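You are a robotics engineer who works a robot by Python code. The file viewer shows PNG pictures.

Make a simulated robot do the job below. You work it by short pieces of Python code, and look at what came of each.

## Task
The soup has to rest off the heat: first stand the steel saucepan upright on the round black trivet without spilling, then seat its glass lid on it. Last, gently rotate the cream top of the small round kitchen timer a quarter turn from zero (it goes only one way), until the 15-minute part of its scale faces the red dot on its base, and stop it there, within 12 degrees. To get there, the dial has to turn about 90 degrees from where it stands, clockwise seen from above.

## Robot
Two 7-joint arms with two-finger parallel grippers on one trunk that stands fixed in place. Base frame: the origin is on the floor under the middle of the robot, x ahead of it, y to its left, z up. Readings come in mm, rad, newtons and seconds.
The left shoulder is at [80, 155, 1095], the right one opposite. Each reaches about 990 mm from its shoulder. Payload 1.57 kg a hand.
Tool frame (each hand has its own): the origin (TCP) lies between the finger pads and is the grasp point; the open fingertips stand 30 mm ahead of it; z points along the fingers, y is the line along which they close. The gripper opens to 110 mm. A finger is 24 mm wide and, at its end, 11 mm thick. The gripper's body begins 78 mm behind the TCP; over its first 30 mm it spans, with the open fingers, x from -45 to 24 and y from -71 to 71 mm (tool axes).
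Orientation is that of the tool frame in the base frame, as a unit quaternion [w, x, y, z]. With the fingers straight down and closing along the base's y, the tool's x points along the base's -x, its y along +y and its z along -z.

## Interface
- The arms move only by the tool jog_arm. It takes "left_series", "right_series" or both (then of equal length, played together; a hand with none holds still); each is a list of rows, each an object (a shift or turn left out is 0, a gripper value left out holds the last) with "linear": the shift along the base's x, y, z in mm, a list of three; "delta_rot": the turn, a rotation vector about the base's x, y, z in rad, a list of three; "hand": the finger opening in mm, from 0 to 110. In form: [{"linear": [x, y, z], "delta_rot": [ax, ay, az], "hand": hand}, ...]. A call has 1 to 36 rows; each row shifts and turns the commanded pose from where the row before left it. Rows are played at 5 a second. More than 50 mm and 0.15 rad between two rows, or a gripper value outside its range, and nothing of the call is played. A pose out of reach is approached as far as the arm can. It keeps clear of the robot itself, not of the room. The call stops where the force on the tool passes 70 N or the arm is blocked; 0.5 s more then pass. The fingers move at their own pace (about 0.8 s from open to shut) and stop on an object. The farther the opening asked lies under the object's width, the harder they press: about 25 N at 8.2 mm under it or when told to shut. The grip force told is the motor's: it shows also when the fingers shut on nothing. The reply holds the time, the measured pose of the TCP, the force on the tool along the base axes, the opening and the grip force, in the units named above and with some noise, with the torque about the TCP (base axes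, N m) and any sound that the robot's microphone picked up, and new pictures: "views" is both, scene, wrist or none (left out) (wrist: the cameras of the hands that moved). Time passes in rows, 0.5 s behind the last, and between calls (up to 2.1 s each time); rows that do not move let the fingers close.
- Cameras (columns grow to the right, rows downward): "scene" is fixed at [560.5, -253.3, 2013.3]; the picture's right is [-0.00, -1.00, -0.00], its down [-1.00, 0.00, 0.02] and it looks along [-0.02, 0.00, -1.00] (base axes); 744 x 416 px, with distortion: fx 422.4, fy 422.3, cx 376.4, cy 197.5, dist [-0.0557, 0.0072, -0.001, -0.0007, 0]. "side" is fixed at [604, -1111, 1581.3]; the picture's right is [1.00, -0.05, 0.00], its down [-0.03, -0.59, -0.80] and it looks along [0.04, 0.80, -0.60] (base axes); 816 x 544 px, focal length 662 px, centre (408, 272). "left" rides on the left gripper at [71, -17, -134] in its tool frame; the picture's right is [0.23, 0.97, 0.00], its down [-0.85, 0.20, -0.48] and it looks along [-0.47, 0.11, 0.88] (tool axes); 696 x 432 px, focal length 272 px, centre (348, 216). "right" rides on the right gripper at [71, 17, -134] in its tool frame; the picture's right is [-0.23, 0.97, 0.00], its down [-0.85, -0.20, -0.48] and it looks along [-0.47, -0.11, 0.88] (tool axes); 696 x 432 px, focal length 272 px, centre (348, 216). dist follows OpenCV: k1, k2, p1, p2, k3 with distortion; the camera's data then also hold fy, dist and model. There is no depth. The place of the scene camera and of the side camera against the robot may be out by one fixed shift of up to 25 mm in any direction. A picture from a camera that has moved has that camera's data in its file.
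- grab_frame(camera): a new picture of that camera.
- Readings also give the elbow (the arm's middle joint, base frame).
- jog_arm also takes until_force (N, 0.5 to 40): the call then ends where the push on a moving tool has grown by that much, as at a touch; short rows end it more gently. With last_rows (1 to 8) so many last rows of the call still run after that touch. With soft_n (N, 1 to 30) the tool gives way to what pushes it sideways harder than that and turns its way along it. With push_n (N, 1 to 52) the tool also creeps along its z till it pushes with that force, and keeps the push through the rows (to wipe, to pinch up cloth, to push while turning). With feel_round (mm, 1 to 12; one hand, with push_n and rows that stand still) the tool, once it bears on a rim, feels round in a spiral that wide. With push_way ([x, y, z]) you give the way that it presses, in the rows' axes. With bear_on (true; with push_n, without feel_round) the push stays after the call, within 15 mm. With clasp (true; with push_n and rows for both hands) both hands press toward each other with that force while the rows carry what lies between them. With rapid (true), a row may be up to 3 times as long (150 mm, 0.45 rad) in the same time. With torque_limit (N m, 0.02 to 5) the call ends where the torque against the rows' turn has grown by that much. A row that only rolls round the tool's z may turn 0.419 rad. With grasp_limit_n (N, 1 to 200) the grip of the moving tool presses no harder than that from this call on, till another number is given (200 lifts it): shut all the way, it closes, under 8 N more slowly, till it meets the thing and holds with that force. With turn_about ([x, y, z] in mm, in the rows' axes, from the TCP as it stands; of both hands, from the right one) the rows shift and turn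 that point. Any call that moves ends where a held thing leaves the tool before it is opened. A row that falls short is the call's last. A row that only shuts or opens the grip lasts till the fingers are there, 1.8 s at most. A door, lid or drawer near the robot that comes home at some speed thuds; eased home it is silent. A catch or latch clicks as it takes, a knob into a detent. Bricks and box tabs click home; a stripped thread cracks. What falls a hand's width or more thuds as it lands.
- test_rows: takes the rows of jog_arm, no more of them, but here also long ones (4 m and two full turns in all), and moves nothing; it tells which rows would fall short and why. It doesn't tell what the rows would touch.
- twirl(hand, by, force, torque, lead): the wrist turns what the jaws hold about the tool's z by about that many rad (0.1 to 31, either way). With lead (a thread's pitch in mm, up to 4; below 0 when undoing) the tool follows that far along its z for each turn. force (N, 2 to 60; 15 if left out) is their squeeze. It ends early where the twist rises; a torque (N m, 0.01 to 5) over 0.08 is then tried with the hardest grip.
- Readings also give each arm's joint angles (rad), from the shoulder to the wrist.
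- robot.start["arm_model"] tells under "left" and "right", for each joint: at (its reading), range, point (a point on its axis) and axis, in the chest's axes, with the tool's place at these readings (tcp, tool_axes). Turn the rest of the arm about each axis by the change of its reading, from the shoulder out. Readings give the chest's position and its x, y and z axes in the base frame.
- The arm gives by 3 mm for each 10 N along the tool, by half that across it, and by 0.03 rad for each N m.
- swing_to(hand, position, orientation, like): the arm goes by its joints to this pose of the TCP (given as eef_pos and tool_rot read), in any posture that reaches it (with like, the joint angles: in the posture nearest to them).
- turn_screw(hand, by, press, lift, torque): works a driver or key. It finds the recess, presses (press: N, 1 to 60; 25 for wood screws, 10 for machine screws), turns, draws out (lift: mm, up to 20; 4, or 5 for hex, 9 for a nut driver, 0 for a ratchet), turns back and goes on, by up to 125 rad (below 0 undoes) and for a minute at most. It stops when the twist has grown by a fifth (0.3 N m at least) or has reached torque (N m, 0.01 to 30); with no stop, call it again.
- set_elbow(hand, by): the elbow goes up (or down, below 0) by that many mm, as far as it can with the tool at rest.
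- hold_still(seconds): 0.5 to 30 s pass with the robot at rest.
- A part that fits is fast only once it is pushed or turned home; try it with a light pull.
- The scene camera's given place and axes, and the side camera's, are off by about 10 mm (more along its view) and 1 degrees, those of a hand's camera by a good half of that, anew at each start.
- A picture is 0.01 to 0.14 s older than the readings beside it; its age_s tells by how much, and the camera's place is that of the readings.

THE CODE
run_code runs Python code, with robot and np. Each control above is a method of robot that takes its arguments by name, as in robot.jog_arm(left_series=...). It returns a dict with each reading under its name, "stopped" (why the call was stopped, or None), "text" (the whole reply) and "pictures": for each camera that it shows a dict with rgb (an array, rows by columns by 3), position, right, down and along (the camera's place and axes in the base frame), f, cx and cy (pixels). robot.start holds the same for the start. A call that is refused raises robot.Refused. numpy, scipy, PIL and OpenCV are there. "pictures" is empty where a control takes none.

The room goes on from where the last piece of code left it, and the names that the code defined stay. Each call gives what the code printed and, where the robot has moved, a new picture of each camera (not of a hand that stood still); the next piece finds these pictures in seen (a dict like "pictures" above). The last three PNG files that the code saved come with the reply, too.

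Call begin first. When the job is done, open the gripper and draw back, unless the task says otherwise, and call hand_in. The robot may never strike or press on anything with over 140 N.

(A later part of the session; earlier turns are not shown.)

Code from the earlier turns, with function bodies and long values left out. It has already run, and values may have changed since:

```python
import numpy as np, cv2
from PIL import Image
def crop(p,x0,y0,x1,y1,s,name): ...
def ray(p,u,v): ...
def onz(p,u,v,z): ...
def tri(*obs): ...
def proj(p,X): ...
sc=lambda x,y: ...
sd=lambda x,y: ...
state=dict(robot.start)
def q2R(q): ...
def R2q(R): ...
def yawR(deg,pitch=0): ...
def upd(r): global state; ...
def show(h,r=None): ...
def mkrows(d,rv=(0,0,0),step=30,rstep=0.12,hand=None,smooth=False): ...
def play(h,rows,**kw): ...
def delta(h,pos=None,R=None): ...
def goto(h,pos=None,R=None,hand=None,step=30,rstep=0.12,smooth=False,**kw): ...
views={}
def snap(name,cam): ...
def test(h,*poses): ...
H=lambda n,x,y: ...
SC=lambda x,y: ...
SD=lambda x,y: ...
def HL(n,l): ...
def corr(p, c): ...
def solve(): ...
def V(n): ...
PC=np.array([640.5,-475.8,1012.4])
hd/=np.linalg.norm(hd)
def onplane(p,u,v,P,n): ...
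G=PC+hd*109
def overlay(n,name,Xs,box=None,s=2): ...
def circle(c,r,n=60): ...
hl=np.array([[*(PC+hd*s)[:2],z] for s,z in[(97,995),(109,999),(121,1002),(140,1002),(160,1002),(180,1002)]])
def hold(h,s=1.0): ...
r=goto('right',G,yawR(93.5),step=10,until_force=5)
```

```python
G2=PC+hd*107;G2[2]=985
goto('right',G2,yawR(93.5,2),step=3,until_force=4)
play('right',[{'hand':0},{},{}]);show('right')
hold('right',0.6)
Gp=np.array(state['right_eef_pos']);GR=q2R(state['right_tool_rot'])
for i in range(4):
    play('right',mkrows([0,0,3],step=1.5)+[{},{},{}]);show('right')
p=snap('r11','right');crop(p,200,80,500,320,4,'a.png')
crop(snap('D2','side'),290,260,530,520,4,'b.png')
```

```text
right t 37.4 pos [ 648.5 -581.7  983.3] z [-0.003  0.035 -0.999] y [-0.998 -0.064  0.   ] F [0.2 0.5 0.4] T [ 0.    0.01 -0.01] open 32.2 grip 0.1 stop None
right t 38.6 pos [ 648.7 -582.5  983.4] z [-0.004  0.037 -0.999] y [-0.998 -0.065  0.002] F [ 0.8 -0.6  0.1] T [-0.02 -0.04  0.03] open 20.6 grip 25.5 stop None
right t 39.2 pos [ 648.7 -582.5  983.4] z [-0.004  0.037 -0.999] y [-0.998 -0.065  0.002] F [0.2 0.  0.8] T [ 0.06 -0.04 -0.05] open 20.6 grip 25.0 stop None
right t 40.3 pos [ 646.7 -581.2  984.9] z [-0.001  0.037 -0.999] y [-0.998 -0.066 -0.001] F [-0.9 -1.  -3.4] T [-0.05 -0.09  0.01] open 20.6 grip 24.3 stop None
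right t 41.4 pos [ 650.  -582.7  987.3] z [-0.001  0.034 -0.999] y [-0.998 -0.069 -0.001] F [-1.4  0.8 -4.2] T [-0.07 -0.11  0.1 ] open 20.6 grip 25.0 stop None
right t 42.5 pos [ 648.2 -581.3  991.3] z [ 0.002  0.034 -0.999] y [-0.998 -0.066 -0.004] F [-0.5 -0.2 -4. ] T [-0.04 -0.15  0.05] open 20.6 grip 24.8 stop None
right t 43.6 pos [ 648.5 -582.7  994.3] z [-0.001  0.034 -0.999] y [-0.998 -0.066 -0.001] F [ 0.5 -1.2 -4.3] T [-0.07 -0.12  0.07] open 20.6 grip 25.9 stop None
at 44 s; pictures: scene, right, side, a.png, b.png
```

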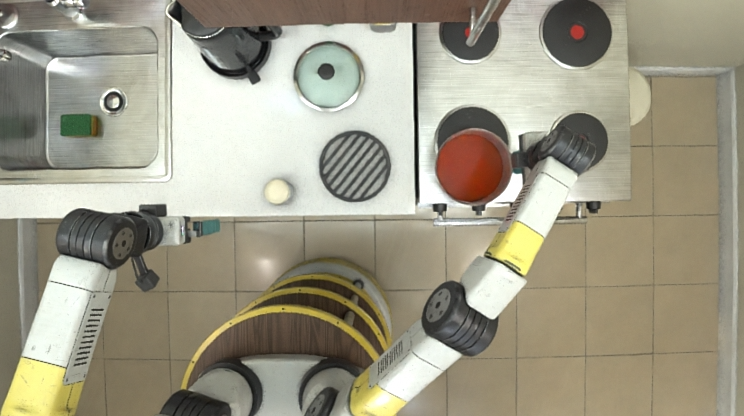

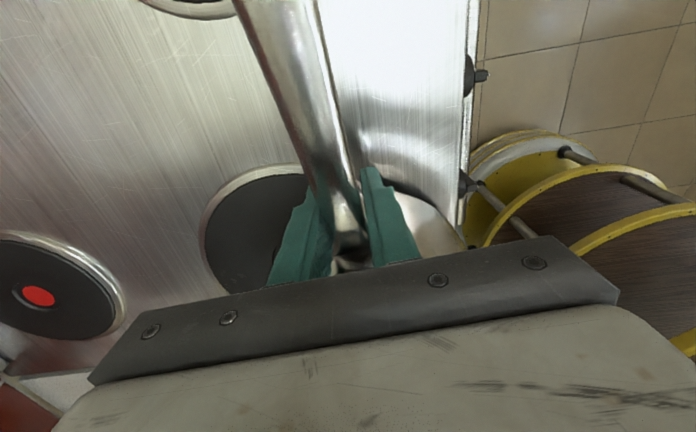

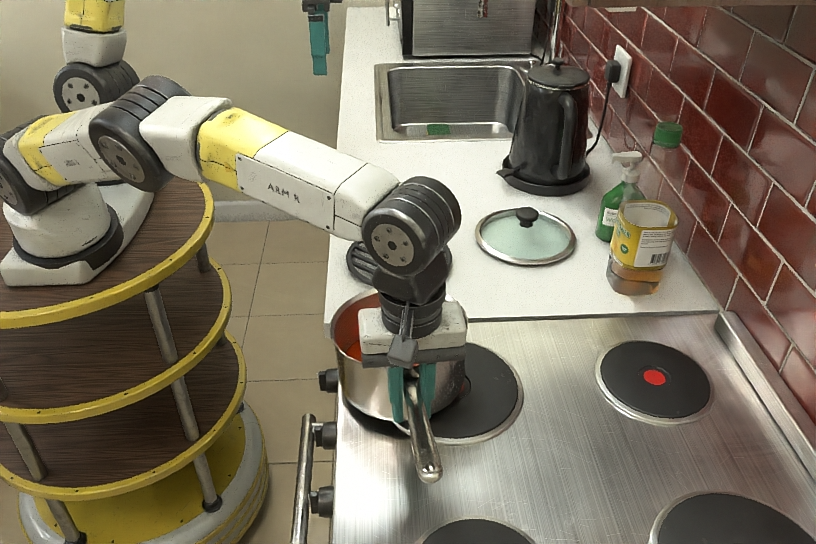

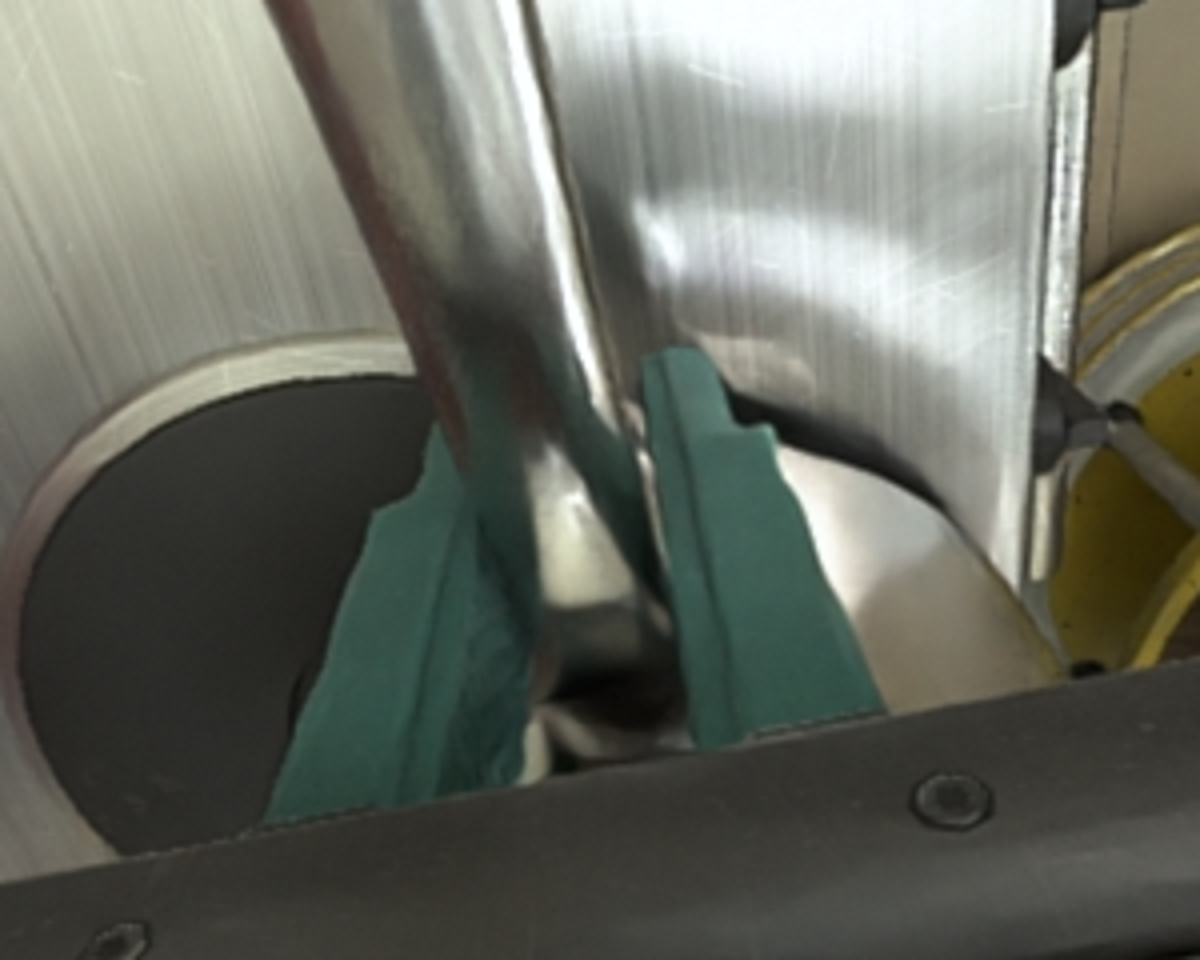

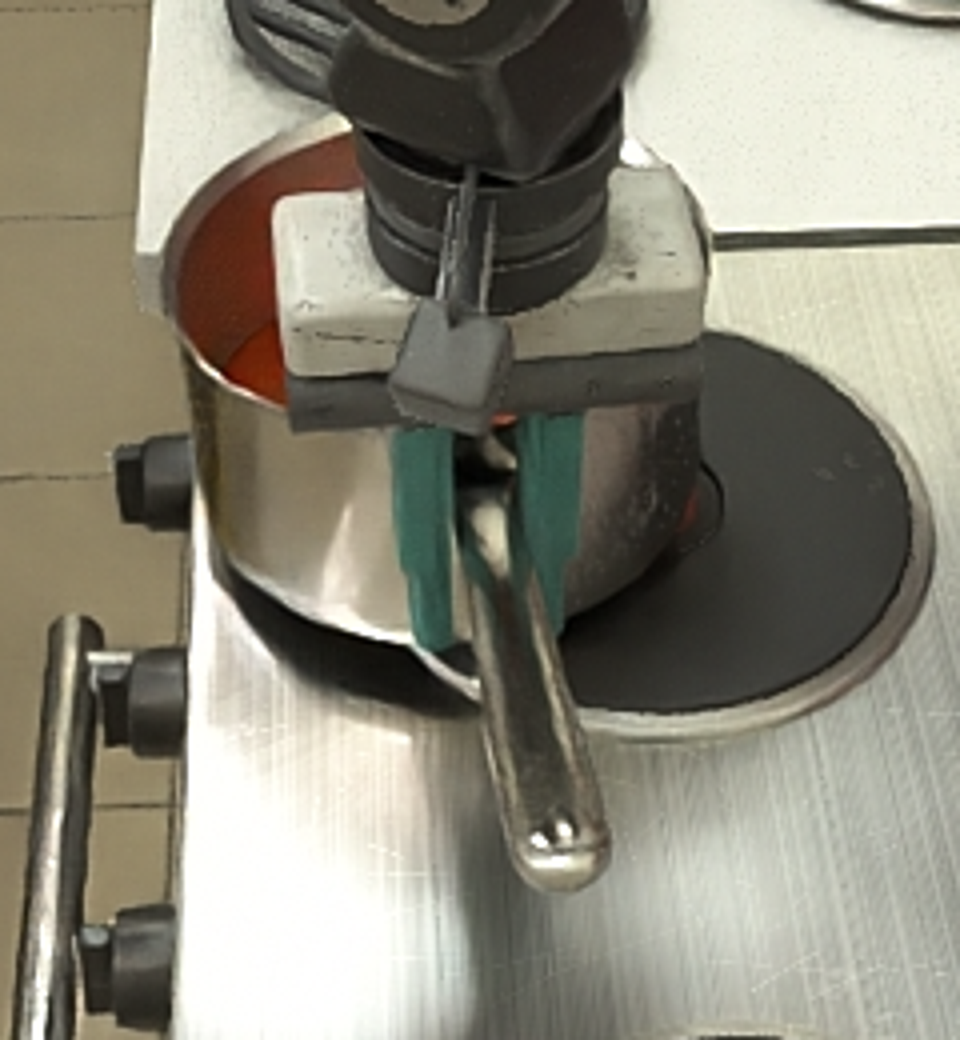

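```python
for i in range(5):
    play('right',mkrows([0,0,4],step=2)+[{},{},{}]);show('right')
p=snap('r12','right');crop(p,200,80,500,320,4,'a.png')
crop(snap('D2','side'),290,240,530,500,4,'b.png')
crop(snap('S2','scene'),400,90,620,240,5,'c.png')
```

```text
right t 44.7 pos [ 648.3 -582.3  998.2] z [ 0.002  0.034 -0.999] y [-0.998 -0.066 -0.004] F [ 0.6  0.7 -4.6] T [-0.08 -0.12  0.03] open 20.6 grip 24.8 stop None
right t 45.8 pos [ 647.8 -582.5 1001.9] z [-0.001  0.034 -0.999] y [-0.998 -0.066 -0.001] F [-0.1  1.6 -5.4] T [-0.11 -0.14  0.04] open 20.6 grip 25.0 stop None
right t 46.9 pos [ 648.7 -580.8 1006.1] z [-0.001  0.034 -0.999] y [-0.998 -0.066 -0.001] F [ 0.4  1.1 -4.5] T [-0.05 -0.13  0.06] open 20.6 grip 24.8 stop None
right t 48.0 pos [ 647.  -583.  1009.9] z [ 0.002  0.034 -0.999] y [-0.998 -0.066 -0.004] F [-0.6  0.  -4.6] T [-0.08 -0.1   0.06] open 20.6 grip 24.8 stop None
right t 49.7 pos [ 647.1 -583.5 1014.8] z [ 0.     0.033 -0.999] y [-0.998 -0.065 -0.002] F [-0.8 -0.2 -4.3] T [-0.11 -0.11  0.  ] open 20.6 grip 25.5 stop None
at 50 s; pictures: scene, right, side, a.png, b.png, c.png
```

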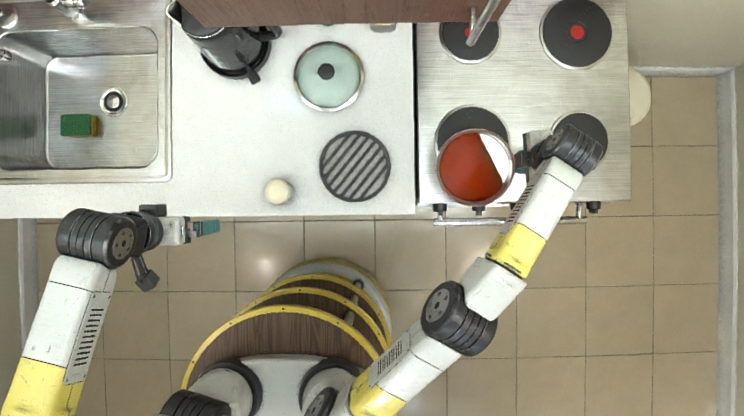

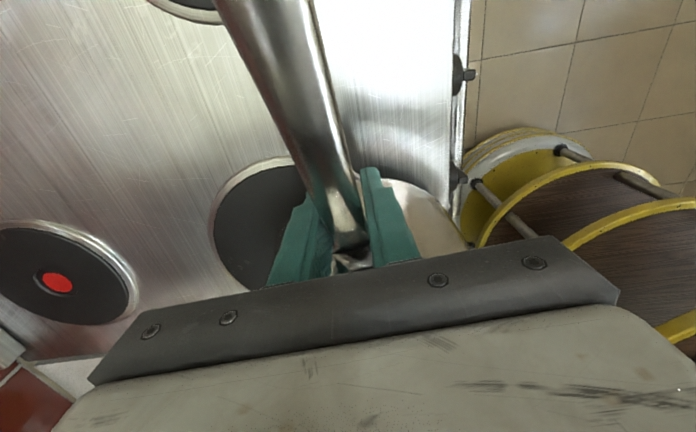

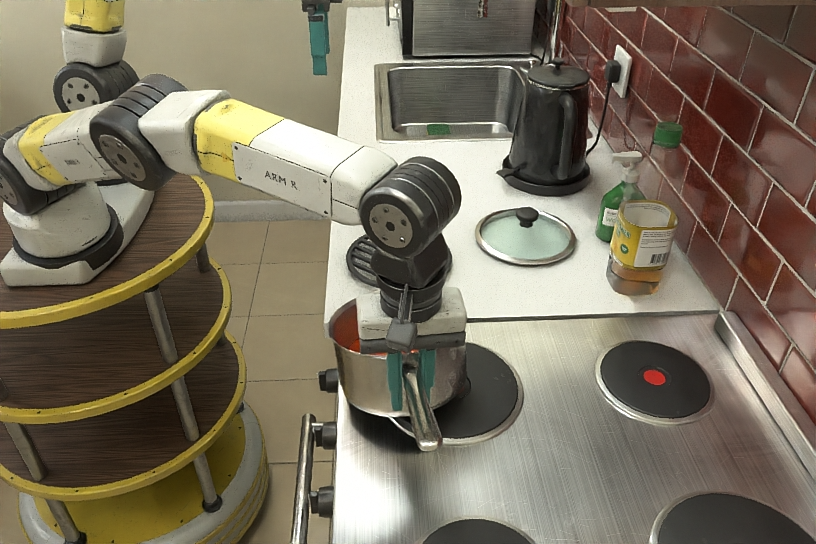

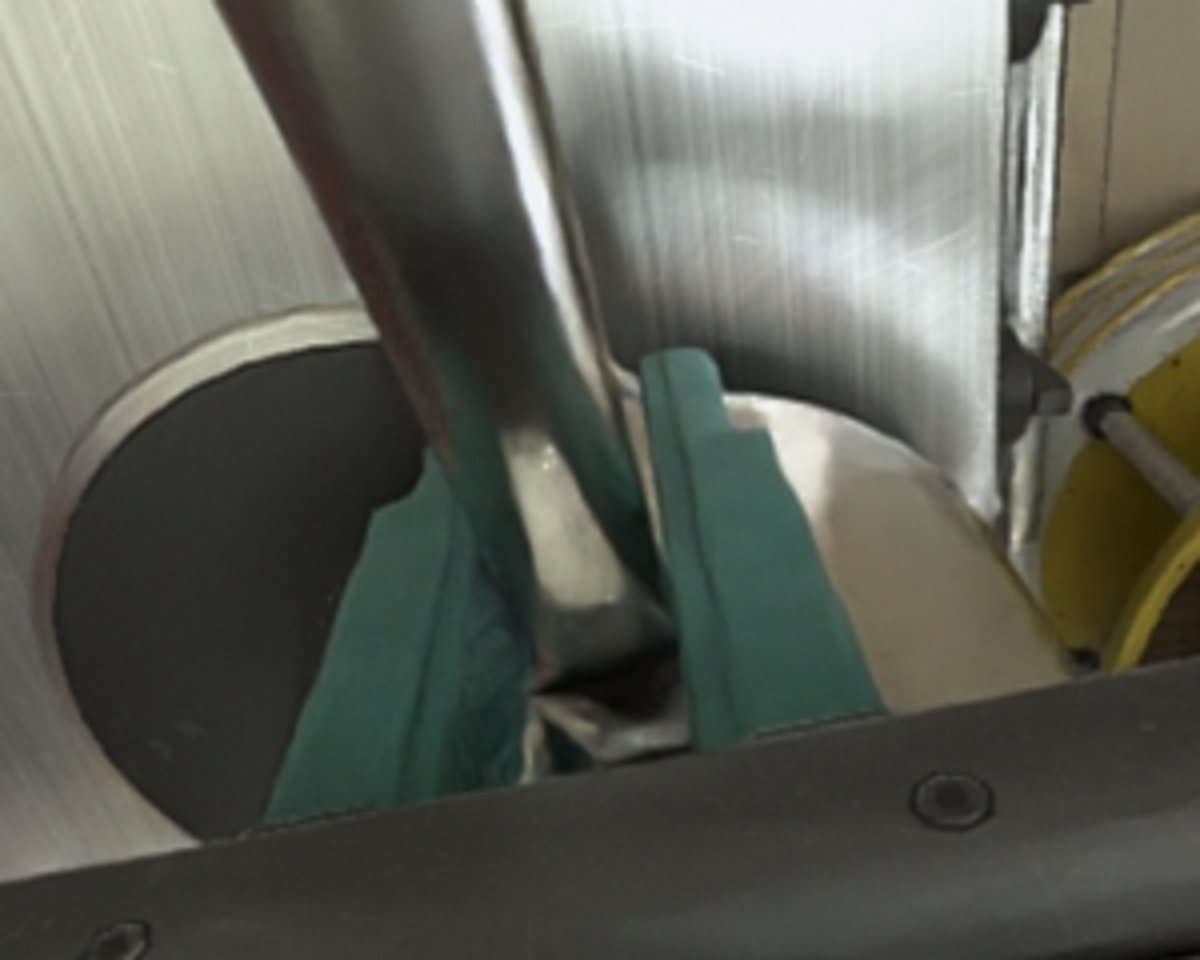

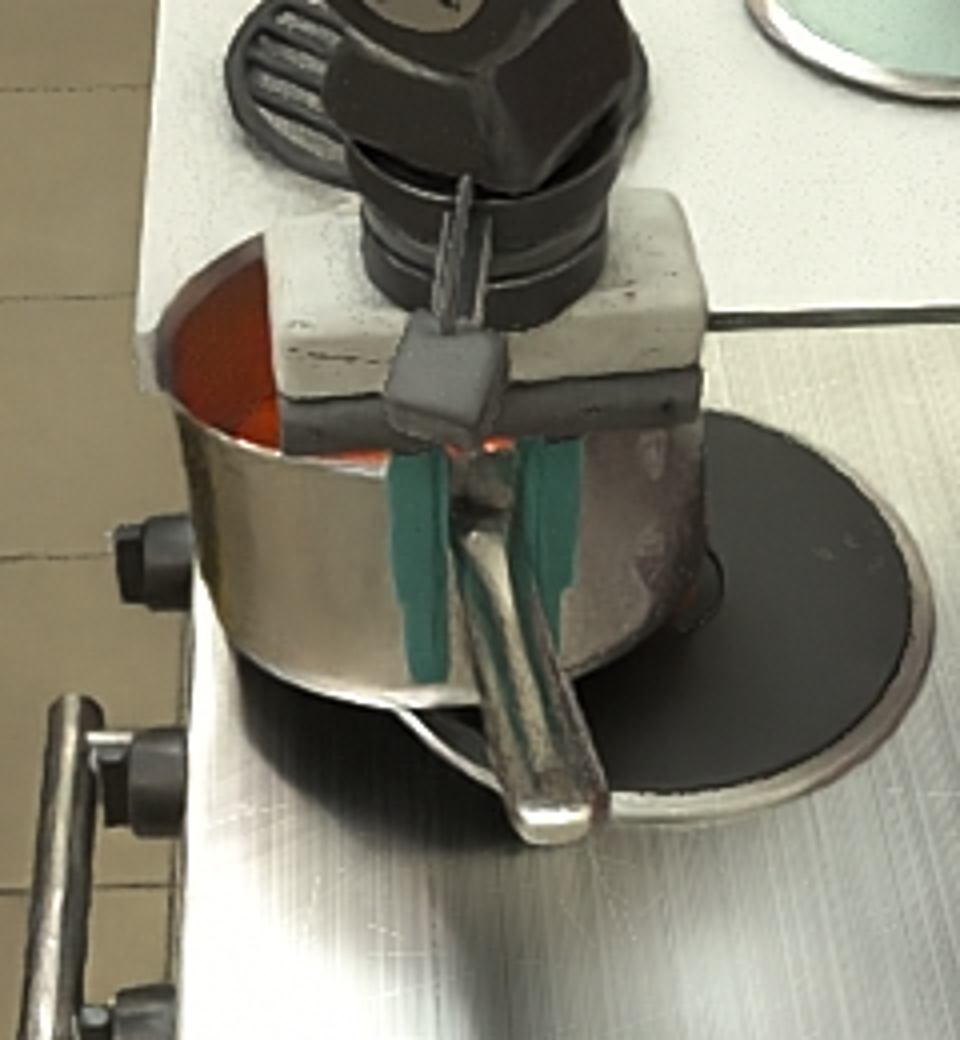

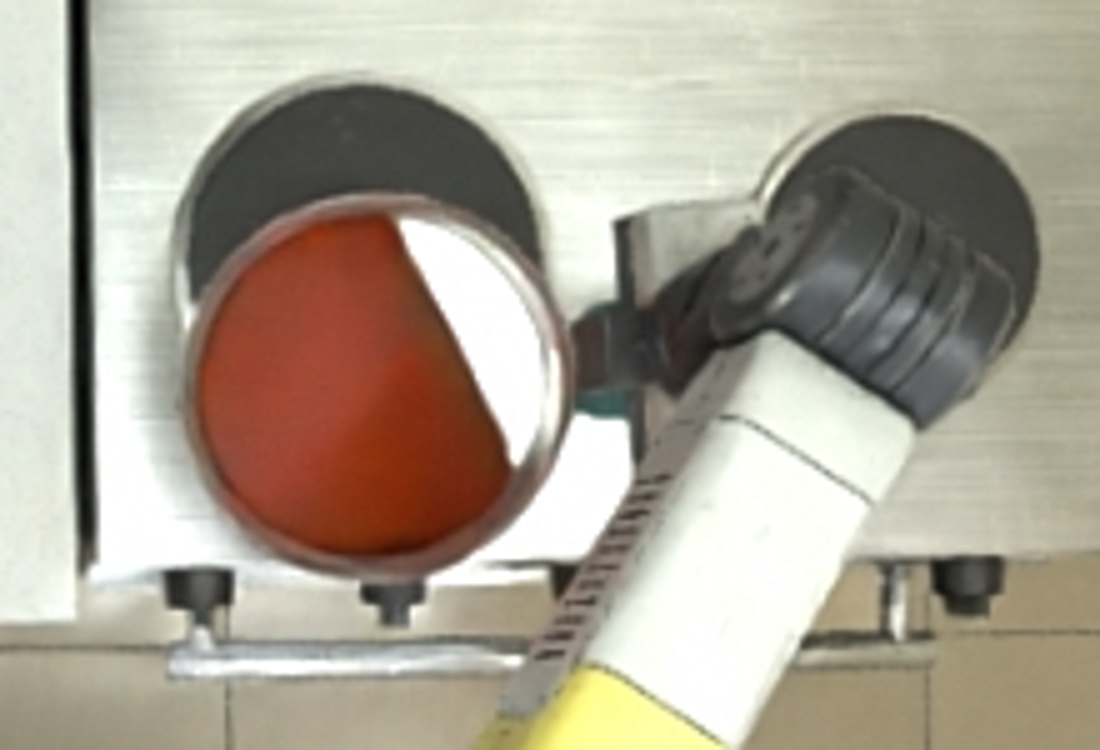

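```python
d=Gp-np.array(state['right_eef_pos'])
play('right',mkrows(d*0.8,step=2.5)+[{},{}]);show('right')
d=Gp-np.array(state['right_eef_pos'])
play('right',mkrows(d,step=1.5)+[{},{},{}]);show('right')
play('right',[{'hand':17},{'hand':20},{'hand':23},{'hand':26},{'hand':30},{'hand':38},{}]);show('right')
p=snap('r13','right');overlay('r13','a.png',[circle(PC,89),hl],(200,80,500,320),4)
snap('D2','side');views['D2']['cam']='side';overlay('D2','b.png',[circle(PC,89),[[655.4,-720.8,1019.1]]],(290,260,530,520),4)
snap('S2','scene');views['S2']['cam']='scene';overlay('S2','c.png',[circle(PC,89)],(400,90,620,240),5)
for pt,s in((8,103),(10,104),(12,105)):
    Rg=yawR(93.5,pt);g=PC+hd*s;g[2]=968
    test('right',(g,Rg),(g+[0,0,30],Rg),(g+[0,10,60],Rg),(g+[11,282,60],Rg),(g+[11,282,10],Rg))
```

```text
right t 52.4 pos [ 647.2 -580.2  992.7] z [-0.005  0.038 -0.999] y [-0.998 -0.064  0.003] F [ 0.8 -1.5  0.1] T [0.02 0.03 0.01] open 20.6 grip 24.9 stop None
right t 54.5 pos [ 649.1 -583.7  984.4] z [-0.007  0.034 -0.999] y [-0.998 -0.061  0.005] F [ 2.  -3.1  4.2] T [ 0.06  0.14 -0.08] open 20.6 grip 24.7 stop None
right t 57.7 pos [ 649.  -583.2  985.3] z [-0.014  0.038 -0.999] y [-0.998 -0.054  0.012] F [ 1.1 -0.3 -0.5] T [-0.04 -0.01  0.02] open 38.1 grip 0.0 stop None
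every row is in reach
every row is in reach
right hand would fall short: row 2, 3 (row 2: the arm is stretched; short by 20.0 mm and 0.0 rad; another posture of the arm reaches the last pose)
at 58 s; pictures: scene, right, side, a.png, b.png, c.png
```

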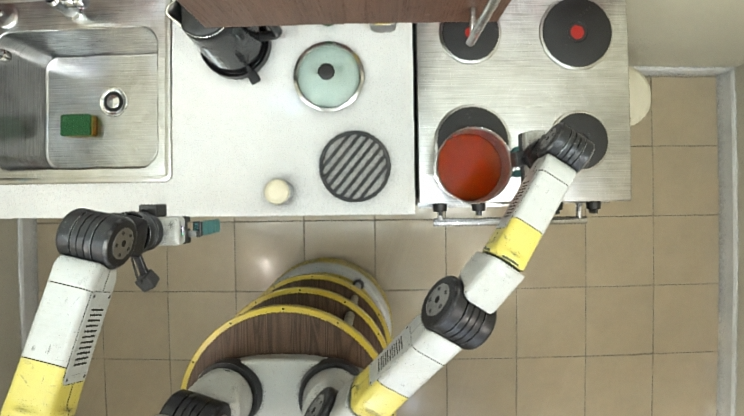

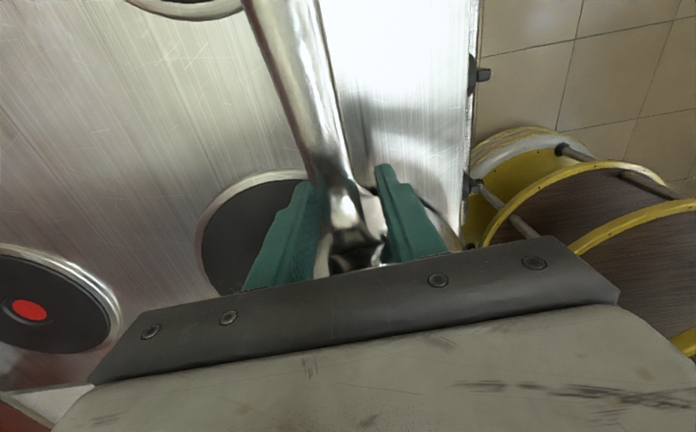

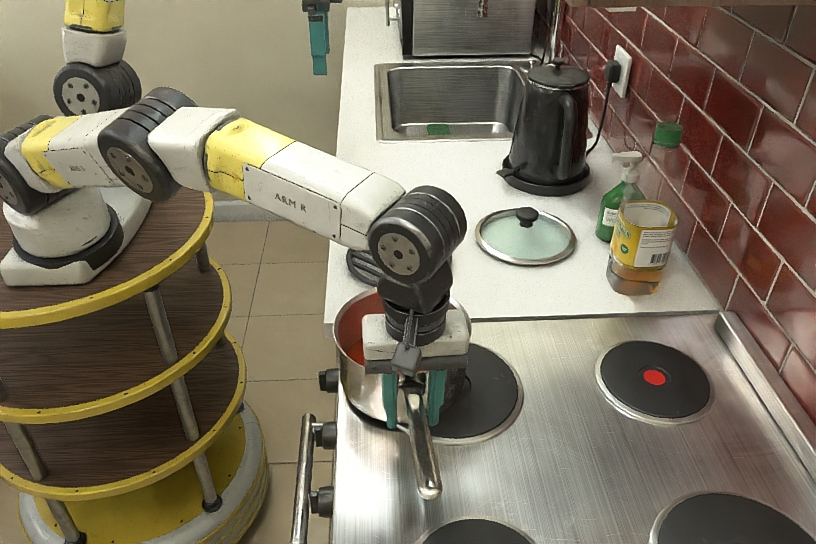

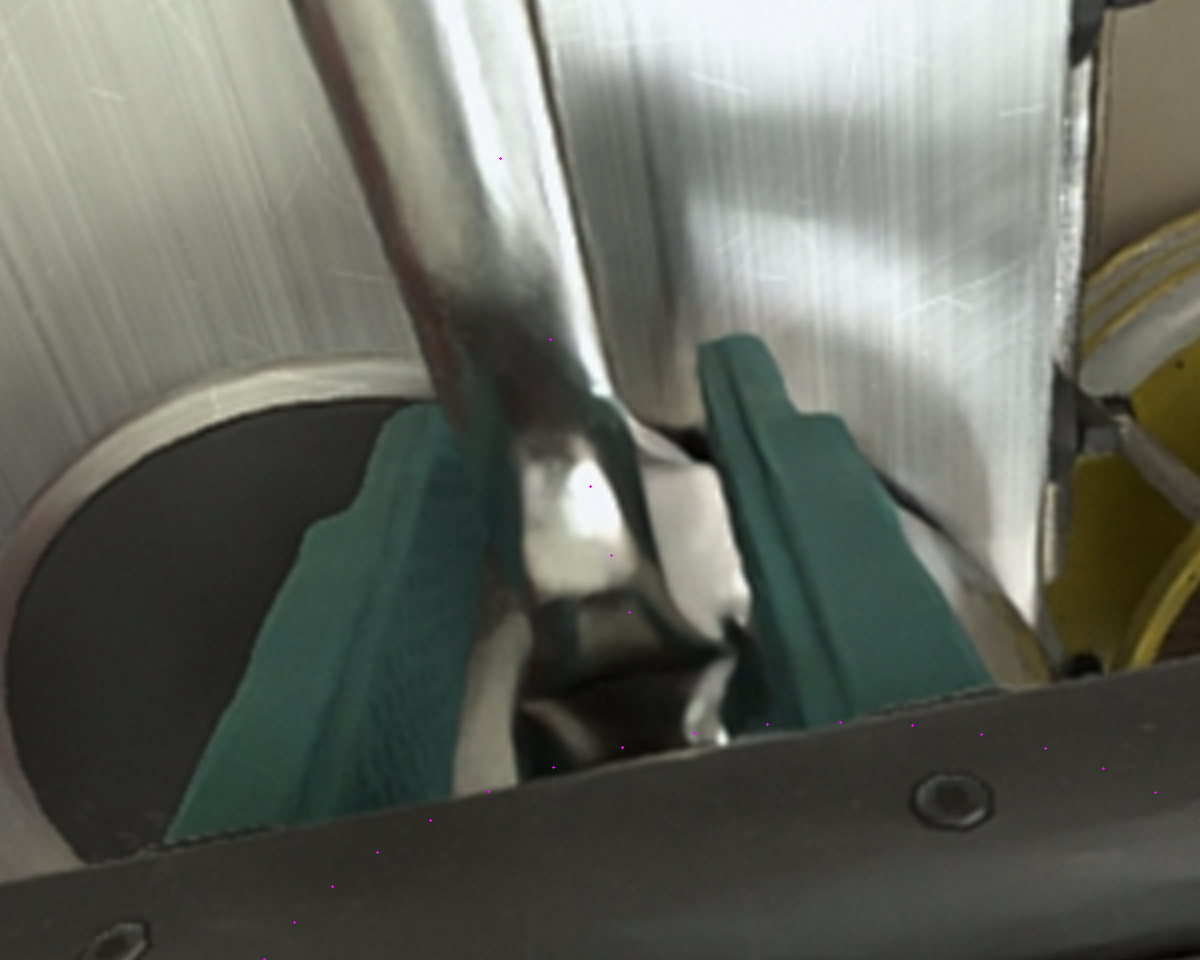

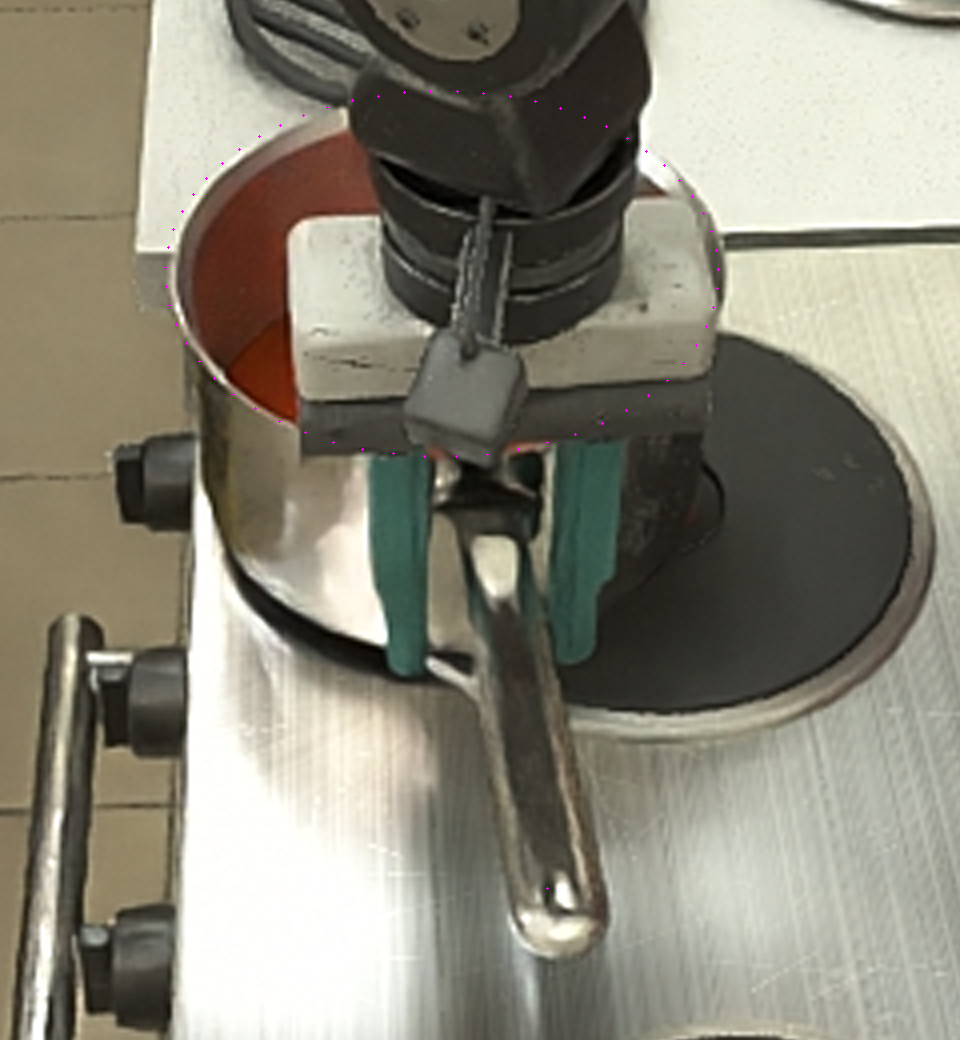

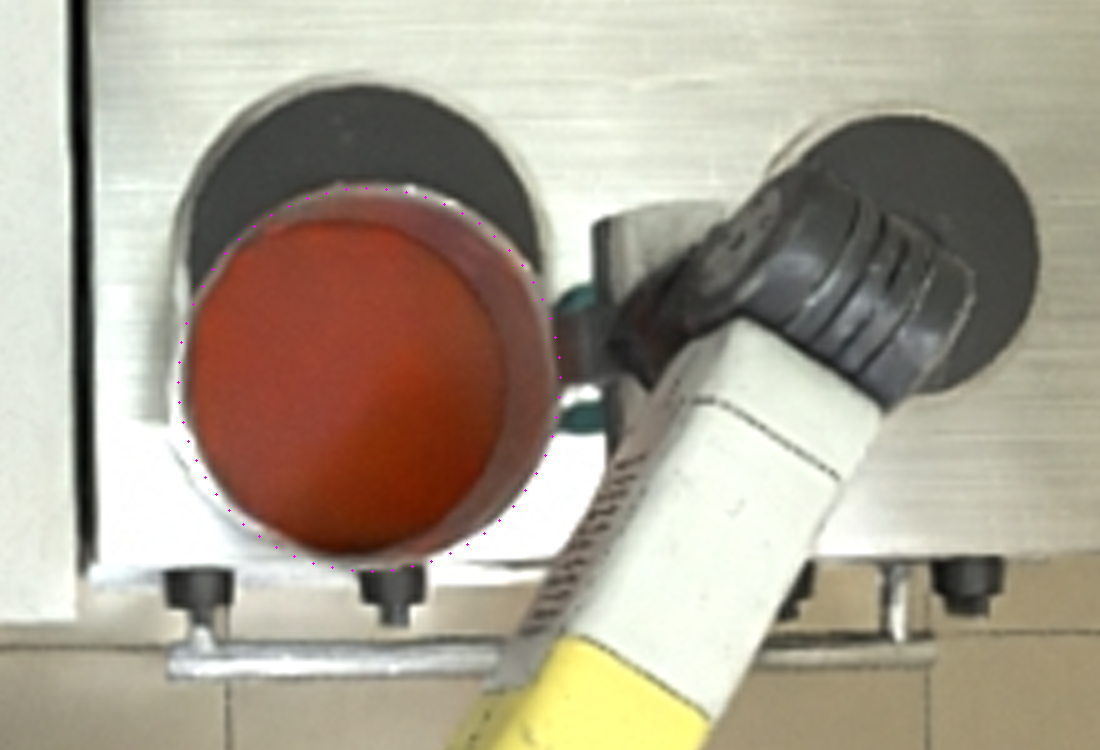

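```python
PC=np.array([642.3,-476,1012.4])
g=PC+hd*103;g[2]=968;Rg=yawR(93.5,9)
goto('right',g+hd*3,Rg,step=4,rstep=0.03,until_force=3)
goto('right',g,Rg,step=1.5,until_force=3)
play('right',[{'hand':0},{},{}]);show('right')
hold('right',0.6)
Gp=np.array(state['right_eef_pos']);GR=q2R(state['right_tool_rot'])
for i in range(5):
    play('right',mkrows([0,0,5],step=2)+[{},{},{}]);show('right')
    if 'reach' in state['text']:print(state['text'])
p=snap('r11','right');crop(p,200,80,500,320,4,'a.png')
crop(snap('D3','side'),290,260,530,520,4,'b.png')
crop(snap('S3','scene'),400,90,620,240,5,'c.png')
```

```text
right t 59.6 pos [ 649.1 -582.2  963.3] z [ 0.007  0.154 -0.988] y [-0.997 -0.071 -0.018] F [-0.6  0.4 -0.3] T [-0.01  0.   -0.01] open 38.1 grip 0.0 stop None
right t 60.8 pos [ 648.2 -579.6  968.5] z [-0.012  0.153 -0.988] y [-0.998 -0.061  0.002] F [ 0.  -0.4 -0.5] T [-0.02 -0.04 -0.01] open 38.1 grip 0.0 stop None
right t 62.0 pos [ 648.3 -579.5  968.4] z [-0.012  0.153 -0.988] y [-0.998 -0.058  0.003] F [0.1 0.2 0.3] T [ 0.   -0.25 -0.07] open 20.7 grip 24.6 stop None
right t 62.6 pos [ 648.2 -579.5  968.4] z [-0.014  0.156 -0.988] y [-0.998 -0.059  0.005] F [-0.1  0.   0.5] T [-0.03  0.14 -0.06] open 20.7 grip 24.8 stop None
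right t 63.9 pos [ 650.2 -578.5  972.2] z [-0.01   0.152 -0.988] y [-0.998 -0.062  0.001] F [-0.1  1.2 -4.5] T [-0.05 -0.14  0.03] open 20.7 grip 24.6 stop None
right t 65.2 pos [ 650.2 -580.2  977.7] z [-0.009  0.153 -0.988] y [-0.998 -0.065 -0.001] F [ 1.3  0.5 -4.5] T [-0.11 -0.09  0.07] open 20.7 grip 25.5 stop None
right t 66.5 pos [ 650.2 -579.8  984. ] z [-0.011  0.152 -0.988] y [-0.998 -0.064  0.001] F [ 0.1  0.2 -4.1] T [-0.12 -0.15  0.02] open 20.7 grip 25.4 stop None
right t 67.8 pos [ 650.4 -580.   988.2] z [-0.01   0.149 -0.989] y [-0.998 -0.062  0.001] F [-0.1 -0.4 -4.2] T [-0.16 -0.13  0.05] open 20.7 grip 25.5 stop None
right t 69.1 pos [ 651.3 -581.1  991.7] z [-0.013  0.132 -0.991] y [-0.998 -0.063  0.004] F [ 0.9 -0.7 -8.6] T [-0.73 -0.07  0.  ] open 20.7 grip 25.0 stop None
at 69 s; pictures: scene, right, side, a.png, b.png, c.png
```

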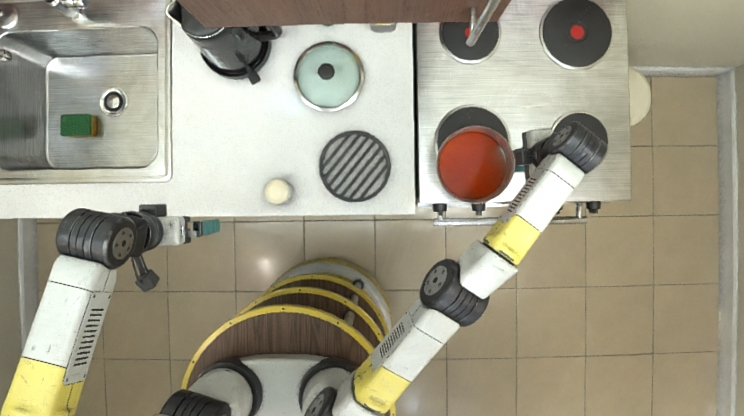

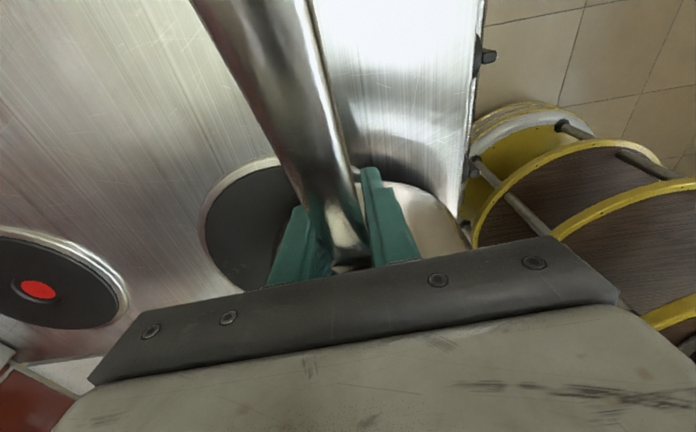

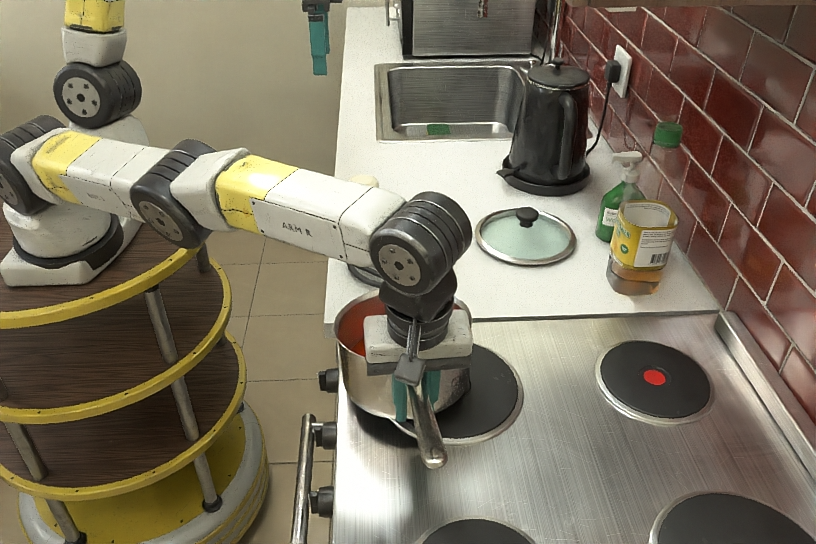

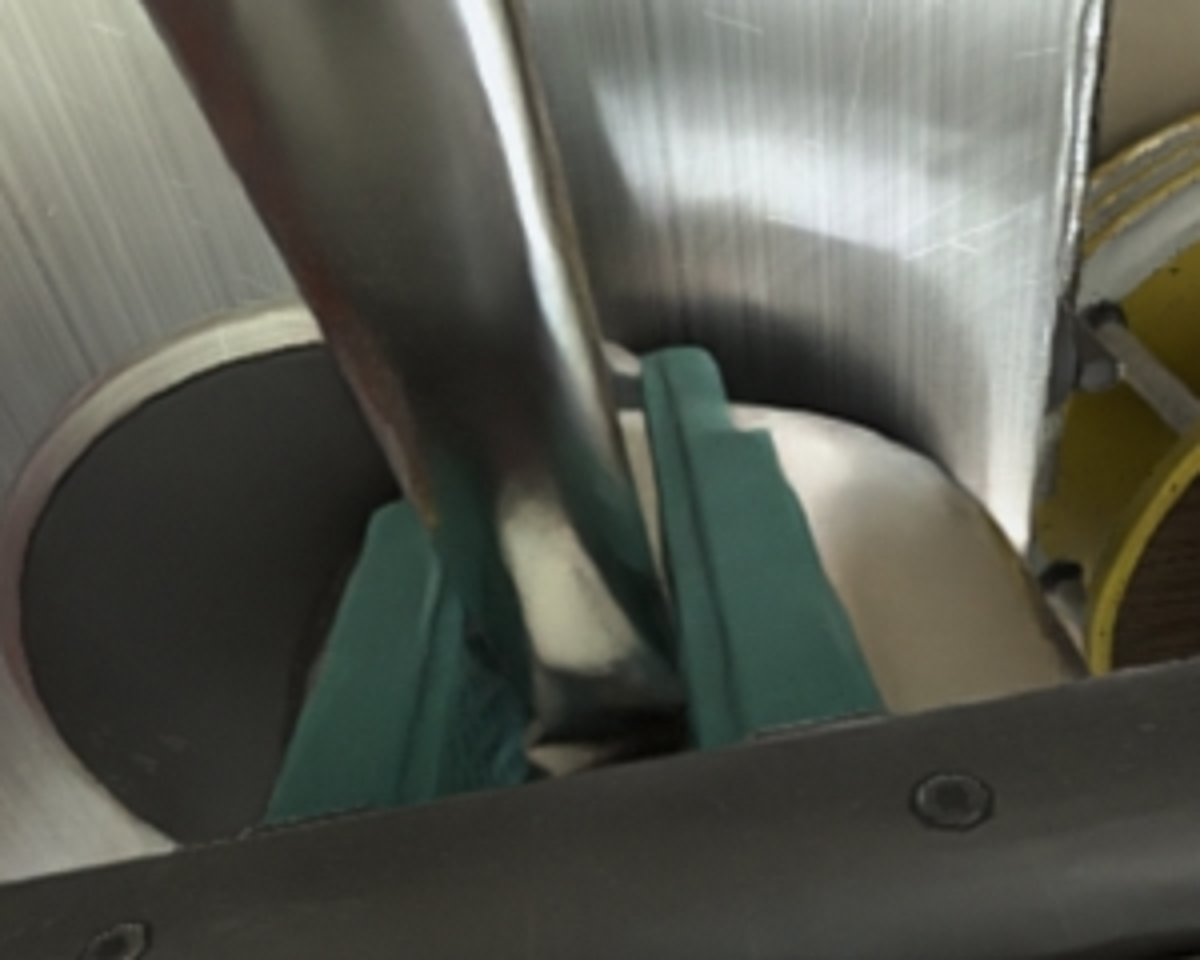

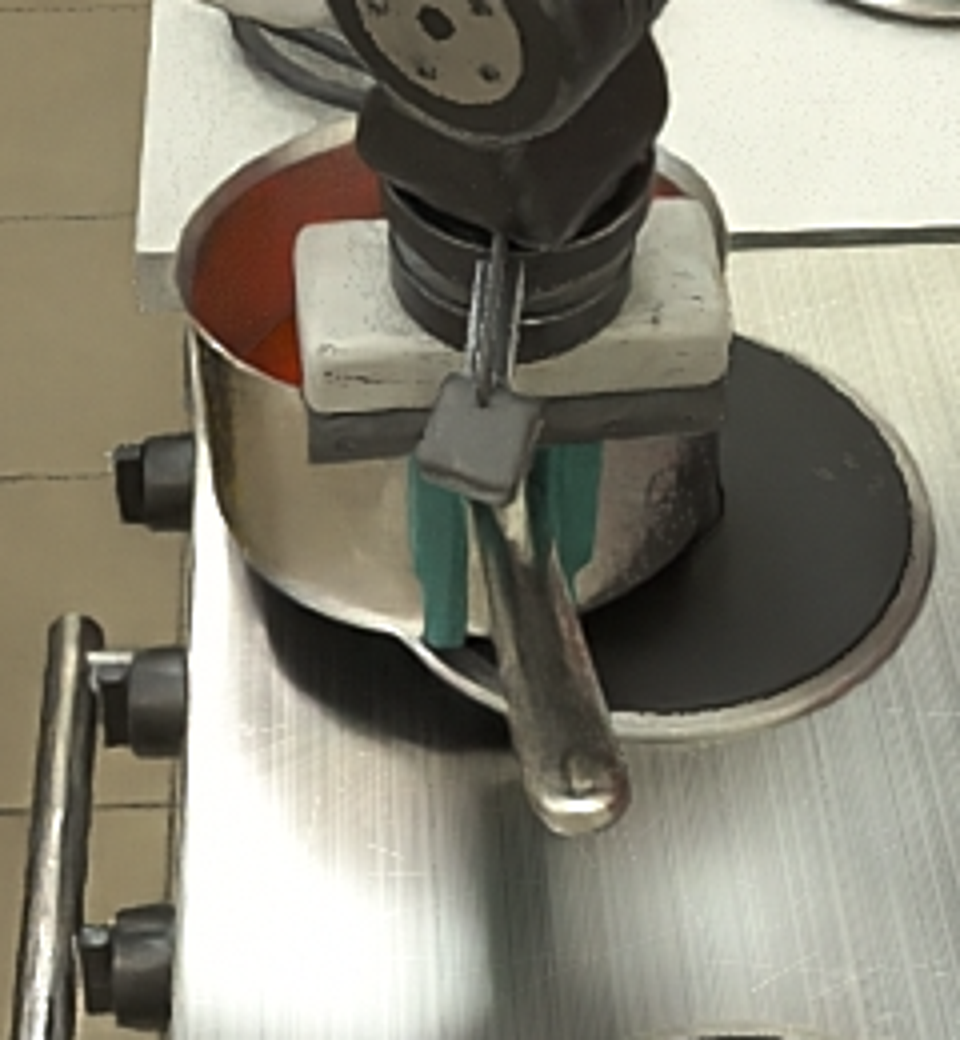

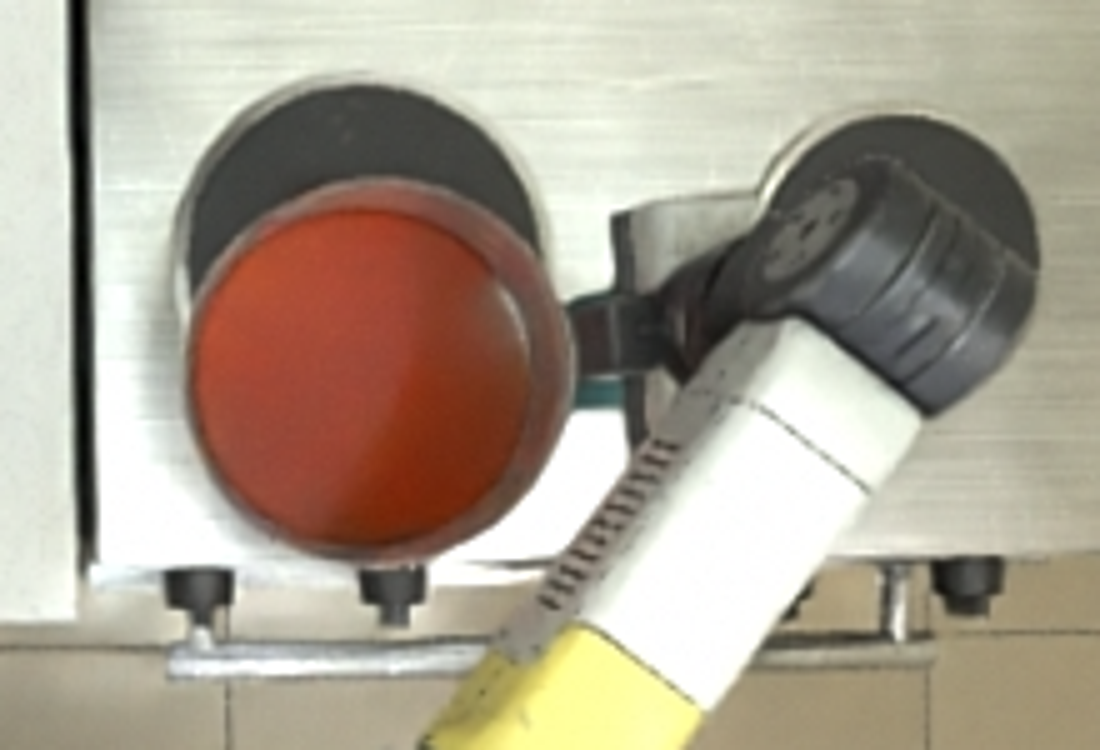

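```python
play('right',mkrows([0,3,18],step=2.5)+[{},{},{}]);show('right')
pa=snap('t1','right')
hold('right',2)
pb=snap('t2','right')
Image.fromarray(np.hstack([pa['rgb'][0:300,150:500],pb['rgb'][0:300,150:500]])).resize((1400,600)).save('a.png')
crop(snap('D3','side'),290,240,530,500,4,'b.png')
print(state['text'])
```

```text
right t 71.4 pos [ 650.2 -577.8 1012. ] z [-0.     0.145 -0.989] y [-0.998 -0.059 -0.009] F [ 0.3 -0.3 -8.1] T [-0.71  0.    0.  ] open 20.7 grip 25.3 stop None
right t 73.4 pos [ 650.2 -577.8 1011.9] z [-0.001  0.141 -0.99 ] y [-0.998 -0.059 -0.007] F [-0.2  0.4 -9.5] T [-0.69 -0.07  0.01] open 20.7 grip 24.8 stop None
time: 73.4
left_eef_pos: [520.1, 128.5, 1179.3]
left_tool_rot: [-0.003, -0.001, 1.0, -0.001]
left_ft_force: [-0.3, 0.2, 0.2]
left_mean force: [0.09, -0.04, 0.06]
left_ft_torque: [0.01, 0.01, 0.0]
left_opening: 110.2
left_finger_force: 0.1
left_joint angles: [-0.208, 0.154, -0.042, 1.703, -0.154, 1.316, 0.211]
left_elbow: [177.6, 195.2, 1476.9]
right_eef_pos: [650.2, -577.8, 1011.9]
right_tool_rot: [-0.051, 0.726, -0.684, -0.049]
right_ft_force: [-0.2, 0.4, -9.5]
right_mean force: [-0.2, -0.01, -8.36]
right_ft_torque: [-0.69, -0.07, 0.01]
right_opening: 20.7
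right_finger_force: 24.8
right_joint angles: [0.665, 1.14, 0.176, 0.248, -0.175, 1.745, -2.253]
right_elbow: [376.1, -397.8, 1187.3]
chest position: [83.8, -0.3, 1094.1]
chest axes: [[1.0, 0.0, -0.0037], [0.0, 1.0, 0.0014], [0.0037, -0.0014, 1.0]]
at 73 s; pictures: scene, right, side, a.png, b.png
```

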